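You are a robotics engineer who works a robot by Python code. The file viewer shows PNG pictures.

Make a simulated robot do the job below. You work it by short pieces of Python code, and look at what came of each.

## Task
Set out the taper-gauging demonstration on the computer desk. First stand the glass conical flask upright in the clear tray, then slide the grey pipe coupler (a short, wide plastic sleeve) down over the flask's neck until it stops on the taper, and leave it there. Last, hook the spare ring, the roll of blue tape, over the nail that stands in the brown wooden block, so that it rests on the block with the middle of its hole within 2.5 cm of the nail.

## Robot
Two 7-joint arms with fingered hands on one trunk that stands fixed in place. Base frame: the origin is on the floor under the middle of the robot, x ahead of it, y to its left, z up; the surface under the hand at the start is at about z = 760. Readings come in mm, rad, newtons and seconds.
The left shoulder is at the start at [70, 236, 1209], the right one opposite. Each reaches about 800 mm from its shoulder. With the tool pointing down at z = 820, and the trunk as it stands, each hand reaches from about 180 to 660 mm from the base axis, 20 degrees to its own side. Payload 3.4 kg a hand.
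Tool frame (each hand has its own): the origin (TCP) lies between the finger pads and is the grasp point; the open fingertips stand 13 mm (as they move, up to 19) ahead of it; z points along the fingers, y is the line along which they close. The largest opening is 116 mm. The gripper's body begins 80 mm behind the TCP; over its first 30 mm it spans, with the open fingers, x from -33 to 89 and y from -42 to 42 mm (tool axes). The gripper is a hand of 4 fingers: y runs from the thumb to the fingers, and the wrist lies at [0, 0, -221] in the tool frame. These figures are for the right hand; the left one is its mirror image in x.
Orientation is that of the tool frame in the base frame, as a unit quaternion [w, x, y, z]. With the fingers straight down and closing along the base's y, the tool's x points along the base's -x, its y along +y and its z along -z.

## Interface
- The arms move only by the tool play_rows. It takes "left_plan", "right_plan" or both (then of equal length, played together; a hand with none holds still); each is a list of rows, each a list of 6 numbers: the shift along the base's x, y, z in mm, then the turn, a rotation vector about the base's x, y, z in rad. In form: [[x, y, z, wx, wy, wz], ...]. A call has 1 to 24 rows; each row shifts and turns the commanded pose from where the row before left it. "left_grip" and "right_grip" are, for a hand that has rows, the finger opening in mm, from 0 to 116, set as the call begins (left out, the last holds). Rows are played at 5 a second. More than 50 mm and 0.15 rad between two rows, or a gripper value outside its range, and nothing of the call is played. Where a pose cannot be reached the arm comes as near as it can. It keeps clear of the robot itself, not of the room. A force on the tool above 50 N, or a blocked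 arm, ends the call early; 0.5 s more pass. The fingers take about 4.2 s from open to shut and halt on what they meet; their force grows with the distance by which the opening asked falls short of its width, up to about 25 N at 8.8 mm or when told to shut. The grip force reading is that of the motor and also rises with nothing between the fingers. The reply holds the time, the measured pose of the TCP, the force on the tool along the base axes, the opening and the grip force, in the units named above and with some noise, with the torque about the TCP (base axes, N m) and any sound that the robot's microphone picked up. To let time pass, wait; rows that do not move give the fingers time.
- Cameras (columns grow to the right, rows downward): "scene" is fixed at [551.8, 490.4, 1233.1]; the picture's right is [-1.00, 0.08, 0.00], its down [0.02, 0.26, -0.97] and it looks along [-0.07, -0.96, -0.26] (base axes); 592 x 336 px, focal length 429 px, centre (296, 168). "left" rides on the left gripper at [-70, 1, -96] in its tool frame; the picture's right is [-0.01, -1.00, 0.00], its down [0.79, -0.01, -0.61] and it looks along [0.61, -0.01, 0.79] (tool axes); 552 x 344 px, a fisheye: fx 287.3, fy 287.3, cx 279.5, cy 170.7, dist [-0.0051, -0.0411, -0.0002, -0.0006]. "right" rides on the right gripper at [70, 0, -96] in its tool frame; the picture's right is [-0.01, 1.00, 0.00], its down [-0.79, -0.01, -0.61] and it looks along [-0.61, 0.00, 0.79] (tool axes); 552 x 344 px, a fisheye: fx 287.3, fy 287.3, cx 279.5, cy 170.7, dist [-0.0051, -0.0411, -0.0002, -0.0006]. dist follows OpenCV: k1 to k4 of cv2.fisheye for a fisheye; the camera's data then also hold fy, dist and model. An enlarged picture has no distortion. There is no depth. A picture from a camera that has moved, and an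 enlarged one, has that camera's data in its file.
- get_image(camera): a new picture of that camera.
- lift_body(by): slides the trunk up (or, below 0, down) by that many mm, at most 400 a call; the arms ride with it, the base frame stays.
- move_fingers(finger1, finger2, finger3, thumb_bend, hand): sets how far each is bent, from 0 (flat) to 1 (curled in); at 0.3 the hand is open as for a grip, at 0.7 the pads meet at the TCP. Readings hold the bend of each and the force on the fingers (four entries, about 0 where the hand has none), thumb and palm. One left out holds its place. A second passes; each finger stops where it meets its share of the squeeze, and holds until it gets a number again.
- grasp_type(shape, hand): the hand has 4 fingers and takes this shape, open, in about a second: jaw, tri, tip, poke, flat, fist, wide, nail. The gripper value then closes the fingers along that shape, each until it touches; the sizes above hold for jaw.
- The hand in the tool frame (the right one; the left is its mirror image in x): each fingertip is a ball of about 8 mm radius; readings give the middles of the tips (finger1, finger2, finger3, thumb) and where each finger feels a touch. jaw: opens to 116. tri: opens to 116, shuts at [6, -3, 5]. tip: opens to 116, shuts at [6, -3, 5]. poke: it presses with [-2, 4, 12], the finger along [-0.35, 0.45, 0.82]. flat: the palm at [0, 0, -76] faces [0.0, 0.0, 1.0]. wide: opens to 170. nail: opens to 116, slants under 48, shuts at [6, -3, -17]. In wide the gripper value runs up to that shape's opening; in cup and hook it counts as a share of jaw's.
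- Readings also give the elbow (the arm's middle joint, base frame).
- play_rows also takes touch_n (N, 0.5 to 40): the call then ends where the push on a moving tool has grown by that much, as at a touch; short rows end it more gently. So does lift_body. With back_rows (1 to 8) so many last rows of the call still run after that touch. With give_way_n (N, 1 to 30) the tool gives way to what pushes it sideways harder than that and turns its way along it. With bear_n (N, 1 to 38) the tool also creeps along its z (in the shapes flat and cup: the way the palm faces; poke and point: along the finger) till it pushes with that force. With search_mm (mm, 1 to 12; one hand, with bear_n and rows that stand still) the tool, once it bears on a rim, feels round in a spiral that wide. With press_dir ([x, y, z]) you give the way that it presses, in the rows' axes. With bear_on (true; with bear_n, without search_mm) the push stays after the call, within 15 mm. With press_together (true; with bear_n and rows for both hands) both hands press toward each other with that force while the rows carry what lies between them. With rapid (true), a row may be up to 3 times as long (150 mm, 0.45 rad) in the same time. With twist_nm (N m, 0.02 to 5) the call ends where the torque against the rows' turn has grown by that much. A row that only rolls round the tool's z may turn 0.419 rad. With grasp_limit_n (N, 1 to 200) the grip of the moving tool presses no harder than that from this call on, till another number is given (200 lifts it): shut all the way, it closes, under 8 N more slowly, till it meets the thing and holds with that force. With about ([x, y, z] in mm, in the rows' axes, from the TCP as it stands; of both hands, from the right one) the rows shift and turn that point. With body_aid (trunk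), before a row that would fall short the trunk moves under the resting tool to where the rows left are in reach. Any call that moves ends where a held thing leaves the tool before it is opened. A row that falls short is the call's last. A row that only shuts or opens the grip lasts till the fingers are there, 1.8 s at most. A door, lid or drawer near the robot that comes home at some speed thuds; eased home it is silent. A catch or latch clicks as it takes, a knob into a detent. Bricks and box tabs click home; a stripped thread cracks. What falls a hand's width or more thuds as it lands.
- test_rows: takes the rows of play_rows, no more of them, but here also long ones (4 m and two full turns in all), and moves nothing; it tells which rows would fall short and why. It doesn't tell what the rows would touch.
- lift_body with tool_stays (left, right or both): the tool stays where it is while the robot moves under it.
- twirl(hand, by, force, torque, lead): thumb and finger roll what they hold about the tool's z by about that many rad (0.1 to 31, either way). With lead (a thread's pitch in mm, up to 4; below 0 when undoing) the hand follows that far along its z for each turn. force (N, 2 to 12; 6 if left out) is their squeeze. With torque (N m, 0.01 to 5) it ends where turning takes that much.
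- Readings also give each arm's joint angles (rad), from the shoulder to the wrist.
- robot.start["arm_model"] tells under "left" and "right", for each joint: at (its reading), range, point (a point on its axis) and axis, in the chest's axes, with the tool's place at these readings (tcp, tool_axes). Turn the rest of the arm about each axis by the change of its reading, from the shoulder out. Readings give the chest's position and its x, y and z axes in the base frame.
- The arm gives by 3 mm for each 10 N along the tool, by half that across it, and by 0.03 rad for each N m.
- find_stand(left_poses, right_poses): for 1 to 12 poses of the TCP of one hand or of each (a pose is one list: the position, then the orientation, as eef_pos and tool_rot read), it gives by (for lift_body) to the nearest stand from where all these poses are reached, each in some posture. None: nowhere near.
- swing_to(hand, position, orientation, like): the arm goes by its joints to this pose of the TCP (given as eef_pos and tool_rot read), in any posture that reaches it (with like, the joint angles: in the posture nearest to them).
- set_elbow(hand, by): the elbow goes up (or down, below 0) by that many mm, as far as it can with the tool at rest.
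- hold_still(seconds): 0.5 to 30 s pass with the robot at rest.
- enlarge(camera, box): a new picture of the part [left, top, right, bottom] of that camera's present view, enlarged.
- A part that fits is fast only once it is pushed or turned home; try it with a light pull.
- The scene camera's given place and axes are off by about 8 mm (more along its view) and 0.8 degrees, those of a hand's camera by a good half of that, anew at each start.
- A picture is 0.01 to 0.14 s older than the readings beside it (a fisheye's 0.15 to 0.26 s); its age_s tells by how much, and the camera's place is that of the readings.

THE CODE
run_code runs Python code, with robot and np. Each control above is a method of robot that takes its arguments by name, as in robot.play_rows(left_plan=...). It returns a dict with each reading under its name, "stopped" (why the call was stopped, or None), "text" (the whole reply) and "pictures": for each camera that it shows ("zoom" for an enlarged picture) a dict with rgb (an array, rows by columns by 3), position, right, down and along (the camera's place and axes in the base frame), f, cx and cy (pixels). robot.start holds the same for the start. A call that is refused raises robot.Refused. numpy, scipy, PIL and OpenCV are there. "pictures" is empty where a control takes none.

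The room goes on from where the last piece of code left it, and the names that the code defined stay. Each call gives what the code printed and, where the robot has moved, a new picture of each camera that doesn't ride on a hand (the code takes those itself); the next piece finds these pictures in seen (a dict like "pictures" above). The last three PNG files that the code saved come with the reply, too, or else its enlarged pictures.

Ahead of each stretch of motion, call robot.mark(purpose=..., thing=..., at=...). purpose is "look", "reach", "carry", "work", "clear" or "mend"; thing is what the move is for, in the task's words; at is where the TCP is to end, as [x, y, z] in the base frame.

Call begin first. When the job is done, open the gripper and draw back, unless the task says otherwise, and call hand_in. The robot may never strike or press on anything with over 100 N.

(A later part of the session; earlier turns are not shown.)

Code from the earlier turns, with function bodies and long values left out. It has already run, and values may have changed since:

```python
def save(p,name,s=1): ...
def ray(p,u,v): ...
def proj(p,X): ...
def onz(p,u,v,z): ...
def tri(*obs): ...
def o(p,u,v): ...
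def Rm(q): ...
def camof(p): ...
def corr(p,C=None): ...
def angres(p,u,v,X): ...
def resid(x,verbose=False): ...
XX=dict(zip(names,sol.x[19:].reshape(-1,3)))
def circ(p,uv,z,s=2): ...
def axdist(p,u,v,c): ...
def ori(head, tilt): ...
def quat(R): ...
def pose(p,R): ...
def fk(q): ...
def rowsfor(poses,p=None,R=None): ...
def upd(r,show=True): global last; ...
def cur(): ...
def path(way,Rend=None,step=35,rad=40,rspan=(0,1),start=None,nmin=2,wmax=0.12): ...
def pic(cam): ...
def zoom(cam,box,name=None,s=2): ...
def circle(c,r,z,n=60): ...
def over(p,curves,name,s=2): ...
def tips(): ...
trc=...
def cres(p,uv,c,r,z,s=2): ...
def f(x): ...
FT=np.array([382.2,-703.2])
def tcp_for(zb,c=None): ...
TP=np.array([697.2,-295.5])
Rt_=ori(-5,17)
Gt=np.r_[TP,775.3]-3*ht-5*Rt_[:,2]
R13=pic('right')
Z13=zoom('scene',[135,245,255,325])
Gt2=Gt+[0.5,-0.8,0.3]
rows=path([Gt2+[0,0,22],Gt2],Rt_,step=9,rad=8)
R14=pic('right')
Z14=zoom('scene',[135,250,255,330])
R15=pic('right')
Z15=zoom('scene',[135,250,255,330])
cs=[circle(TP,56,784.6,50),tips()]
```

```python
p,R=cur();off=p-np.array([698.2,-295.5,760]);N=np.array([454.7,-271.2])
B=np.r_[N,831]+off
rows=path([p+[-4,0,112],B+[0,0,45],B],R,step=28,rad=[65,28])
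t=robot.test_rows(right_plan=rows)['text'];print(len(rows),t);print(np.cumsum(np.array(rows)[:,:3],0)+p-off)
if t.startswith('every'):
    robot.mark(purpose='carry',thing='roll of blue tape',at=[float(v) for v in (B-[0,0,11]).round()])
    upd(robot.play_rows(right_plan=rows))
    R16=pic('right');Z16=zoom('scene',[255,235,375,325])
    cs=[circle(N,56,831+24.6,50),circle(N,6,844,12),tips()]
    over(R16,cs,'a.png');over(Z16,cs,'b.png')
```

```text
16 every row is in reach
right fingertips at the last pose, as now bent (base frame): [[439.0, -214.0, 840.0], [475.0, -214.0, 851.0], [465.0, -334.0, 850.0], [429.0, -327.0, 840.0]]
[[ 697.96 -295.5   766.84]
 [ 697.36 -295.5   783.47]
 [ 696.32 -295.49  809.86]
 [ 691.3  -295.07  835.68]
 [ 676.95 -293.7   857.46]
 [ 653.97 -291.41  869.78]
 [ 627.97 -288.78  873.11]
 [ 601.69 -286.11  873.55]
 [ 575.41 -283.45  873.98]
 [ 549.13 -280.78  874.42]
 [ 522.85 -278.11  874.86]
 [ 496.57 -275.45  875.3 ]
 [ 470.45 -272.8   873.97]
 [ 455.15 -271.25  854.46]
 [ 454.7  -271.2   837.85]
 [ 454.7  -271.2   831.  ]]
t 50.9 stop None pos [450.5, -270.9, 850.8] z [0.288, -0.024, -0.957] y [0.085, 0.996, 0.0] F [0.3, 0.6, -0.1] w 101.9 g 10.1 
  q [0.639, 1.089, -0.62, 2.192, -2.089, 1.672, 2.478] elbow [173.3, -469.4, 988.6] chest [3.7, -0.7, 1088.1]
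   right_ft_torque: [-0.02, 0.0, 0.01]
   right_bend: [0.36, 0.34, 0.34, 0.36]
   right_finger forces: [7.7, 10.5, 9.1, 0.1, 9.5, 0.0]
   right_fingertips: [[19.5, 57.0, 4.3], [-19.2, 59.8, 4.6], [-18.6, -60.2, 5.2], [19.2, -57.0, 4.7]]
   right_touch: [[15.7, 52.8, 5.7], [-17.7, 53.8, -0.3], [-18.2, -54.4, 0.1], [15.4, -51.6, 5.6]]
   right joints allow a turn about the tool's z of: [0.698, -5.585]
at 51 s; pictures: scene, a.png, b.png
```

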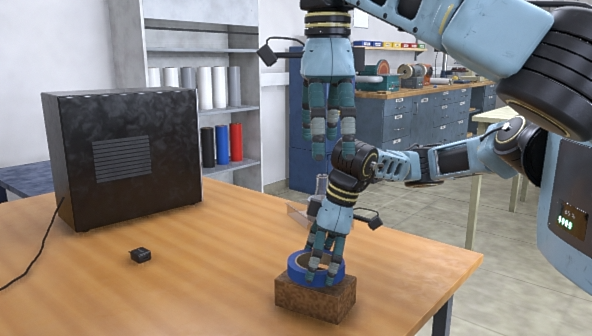

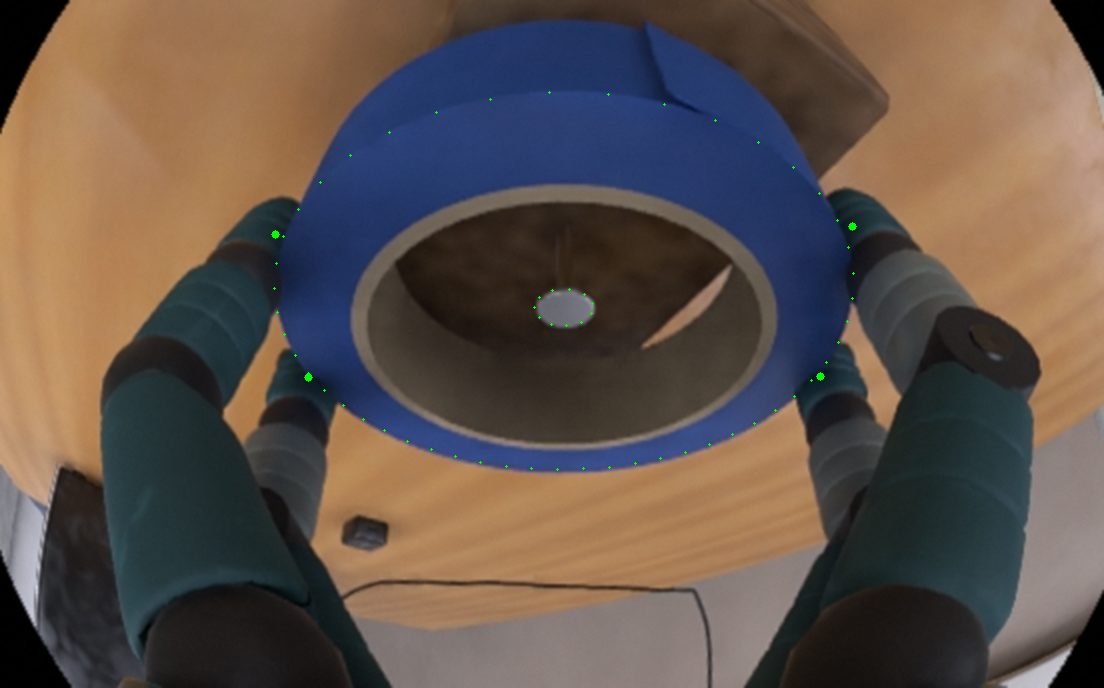

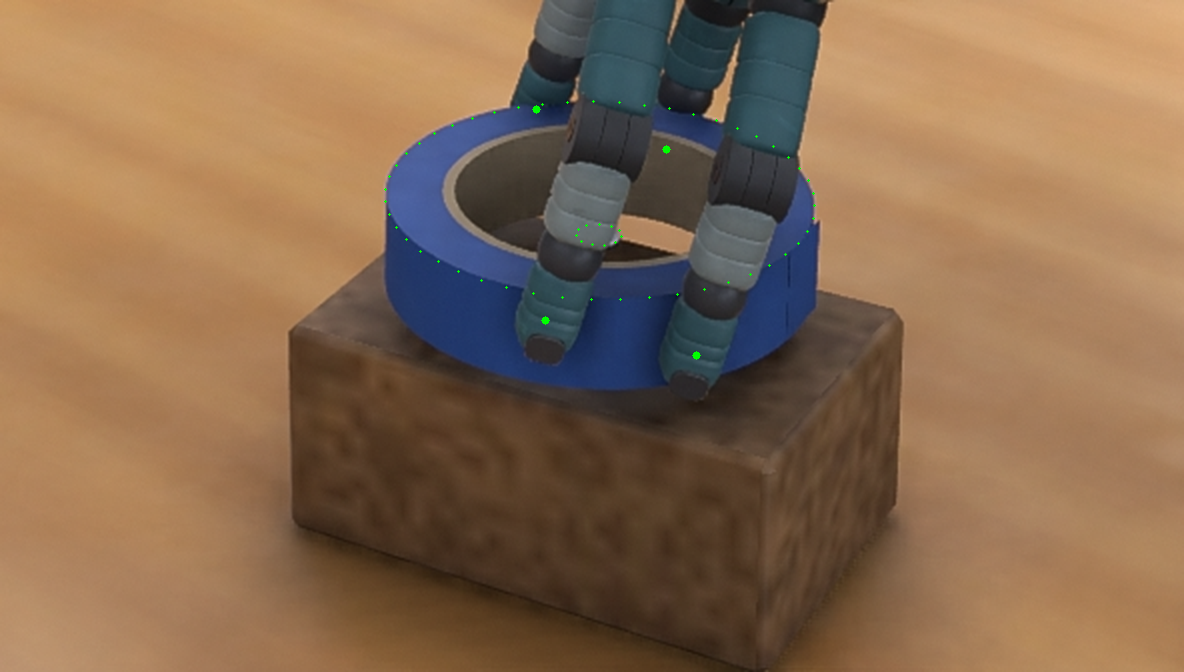

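```python
r=upd(robot.play_rows(right_plan=[[0,0,-3,0,0,0]]*2+[[0,0,-1.5,0,0,0]]*7,touch_n=2.5))
if r['stopped'] and r['right_eef_pos'][2]<843:
    robot.mark(purpose='clear',thing='roll of blue tape',at=[445,-325,950])
    upd(robot.play_rows(right_plan=[[0]*6],right_grip=116))
R17=pic('right');Z17=zoom('scene',[255,235,375,325])
cs=[circle(N,56,820+24.6,50),circle(N,6,844,12),tips()]
over(R17,cs,'a.png');over(Z17,cs,'b.png')
```

```text
t 53.0 stop stopped in row 8 (right hand): the force on the tool changed by as much as was asked; the commanded pose now lies on the row's line, as far along as the tool got pos [450.1, -271.8, 838.9] z [0.284, -0.026, -0.958] y [0.085, 0.996, -0.002] F [-0.3, 0.5, 0.7] w 101.8 g 9.8 
  q [0.618, 1.089, -0.632, 2.183, -2.11, 1.648, 2.475] elbow [170.8, -473.5, 984.9] chest [3.5, -0.7, 1088.1]
   right_ft_torque: [-0.02, 0.03, -0.02]
   right_bend: [0.36, 0.34, 0.34, 0.36]
   right_finger forces: [7.8, 10.6, 9.1, 0.0, 10.0, 0.0]
   right_fingertips: [[19.5, 57.0, 4.3], [-19.2, 59.8, 4.6], [-18.6, -60.2, 5.2], [19.2, -57.0, 4.7]]
   right_touch: [[15.9, 51.2, 6.4], [-18.3, 54.2, 0.4], [-17.7, -53.8, -1.0], [15.7, -51.9, 6.3]]
   right joints allow a turn about the tool's z of: [0.873, -5.585]
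   stopped in row 8 (right hand): the force on the tool changed by as much as was asked; the commanded pose now lies on the row's line, as far along as the tool got
t 53.9 stop None pos [450.3, -271.7, 838.9] z [0.29, -0.026, -0.957] y [0.085, 0.996, -0.001] F [0.2, 0.1, -0.4] w 116.0 g 0.0 
  q [0.616, 1.091, -0.632, 2.185, -2.112, 1.644, 2.477] elbow [170.2, -470.2, 987.4] chest [3.6, -0.6, 1088.1]
   right_mean force: [-0.06, 0.03, 0.2]
   right_ft_torque: [0.01, 0.02, -0.02]
   right_bend: [0.3, 0.3, 0.3, 0.28]
   right_finger forces: [0.1, 0.0, 0.0, 0.0, 0.0, 0.1]
   right_fingertips: [[19.2, 65.5, 4.4], [-18.6, 65.7, 5.1], [-18.8, -66.2, 5.2], [18.7, -66.6, 4.7]]
   right joints allow a turn about the tool's z of: [0.873, -5.585]
at 54 s; pictures: scene, a.png, b.png
```

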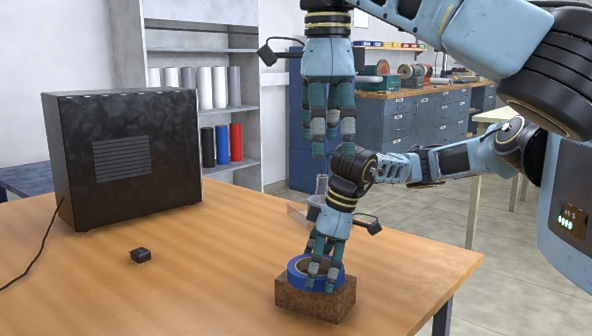

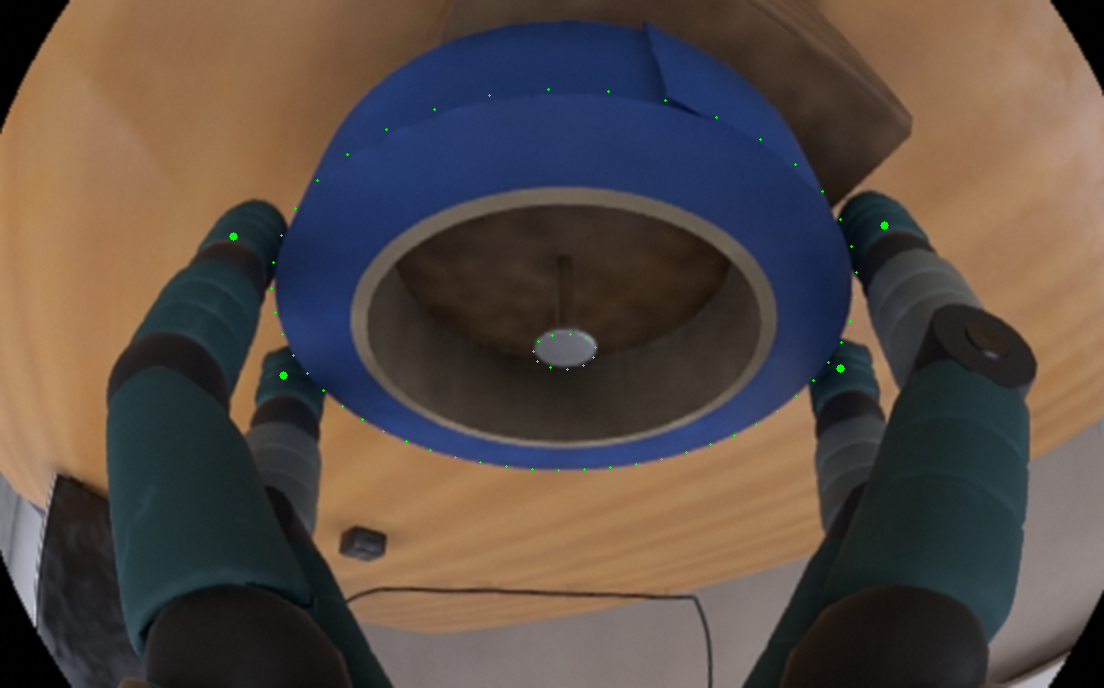

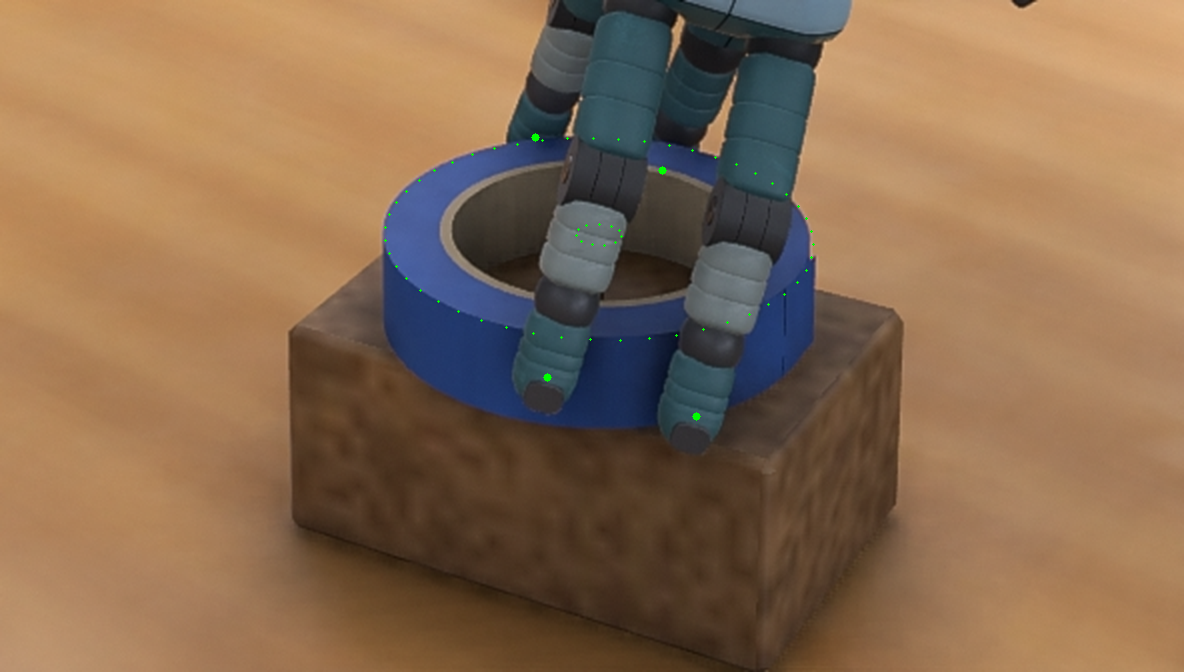

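```python
p,R=cur();E=[360,-360,965]
rows=path([p+[0,0,85],E],ori(-5,0),step=28,rad=40,rspan=(0.3,1))
t=robot.test_rows(right_plan=rows)['text'];print(len(rows),t)
if t.startswith('every'):
    robot.mark(purpose='clear',thing='roll of blue tape',at=E)
    upd(robot.play_rows(right_plan=rows))
Z18=zoom('scene',[255,235,375,325]);blk=np.array([XX[k] for k in XX if k.startswith('blk')])
over(Z18,[circle(N,56,820+24.6,50),circle(N,6,844,12),blk],'a.png')
Z19=zoom('scene',[280,165,380,240]);over(Z19,[trc,circle(FT,19.5,906,30)],'b.png')
L19=zoom('left',[330,0,530,130],'c.png')
```

```text
10 every row is in reach
right fingertips at the last pose, as now bent (base frame): [[347.0, -293.0, 960.0], [385.0, -296.0, 960.0], [373.0, -427.0, 960.0], [335.0, -425.0, 960.0]]
t 56.4 stop None pos [361.1, -359.8, 964.6] z [-0.0, -0.002, -1.0] y [0.092, 0.996, -0.002] F [0.3, 0.1, 0.8] w 116.0 g 0.1 
  q [0.881, 1.482, -0.513, 2.14, -1.419, 1.913, 2.316] elbow [117.4, -505.9, 1081.8] chest [2.2, -1.8, 1086.3]
   right_ft_torque: [0.02, -0.02, 0.01]
   right_bend: [0.3, 0.3, 0.3, 0.28]
   right_finger forces: [0.0, 0.0, 0.1, 0.0, 0.0, 0.1]
   right_fingertips: [[19.2, 65.5, 4.4], [-18.6, 65.7, 5.1], [-18.8, -66.2, 5.2], [18.4, -66.1, 4.9]]
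   right joints allow a turn about the tool's z of: [0.698, -5.236]
at 56 s; pictures: scene, a.png, b.png, c.png
```

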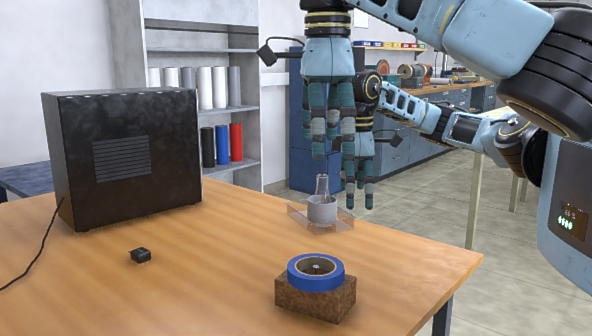

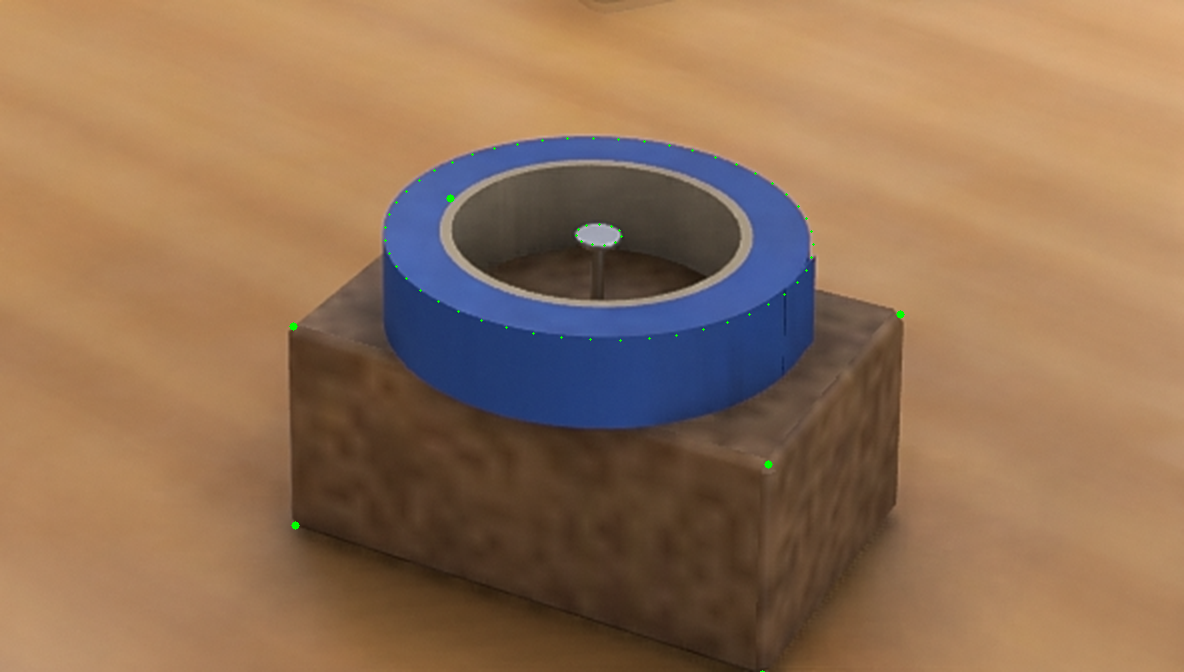

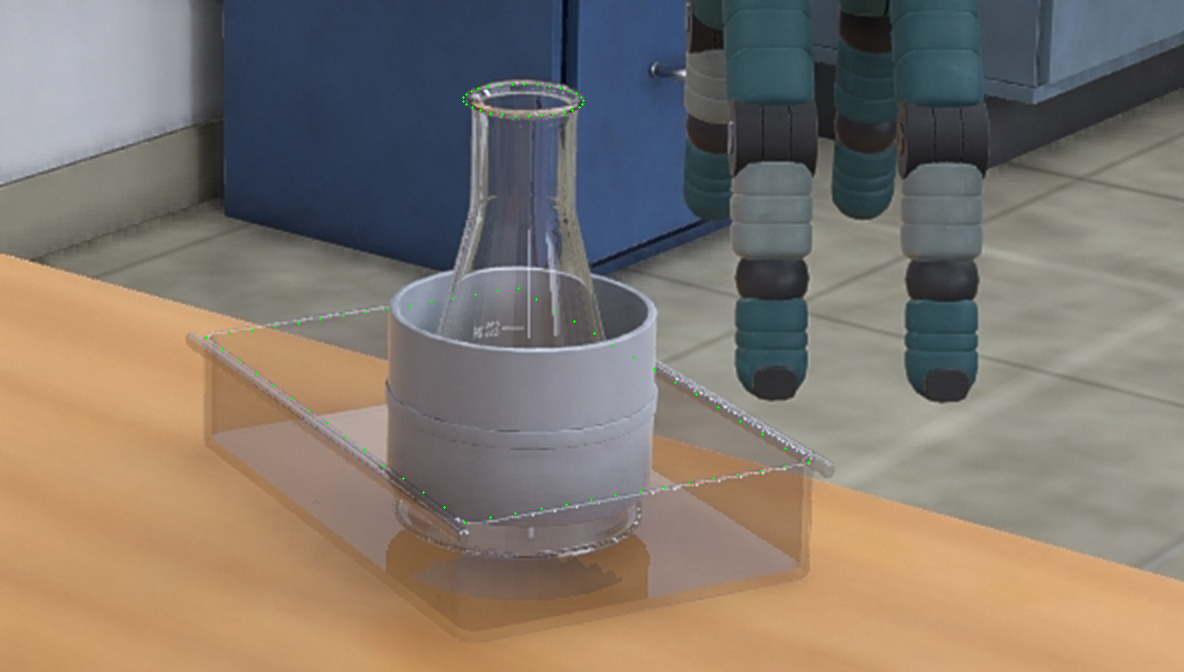

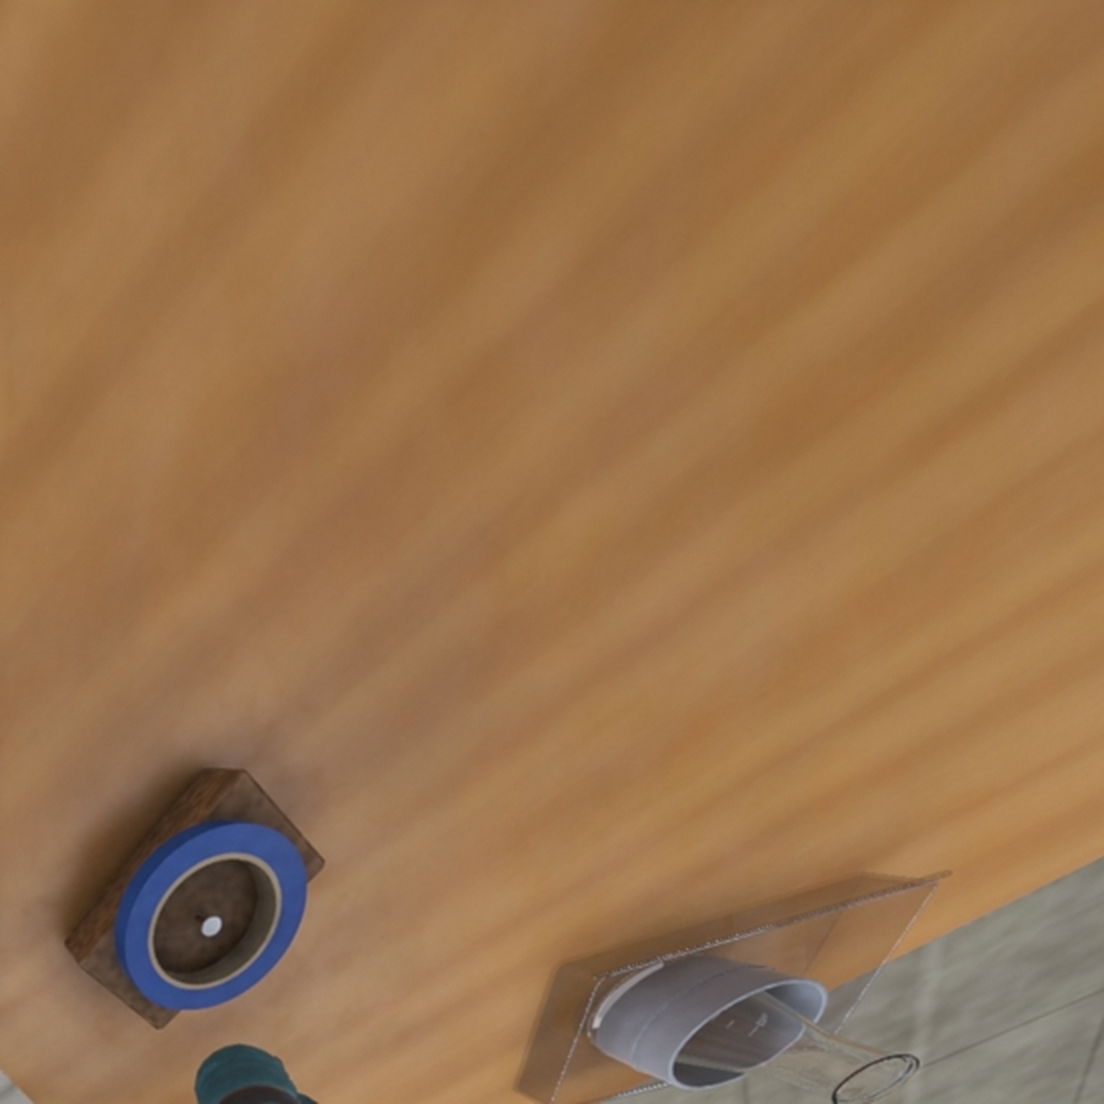

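Request:
hand_in()

```text
Handed in.
```

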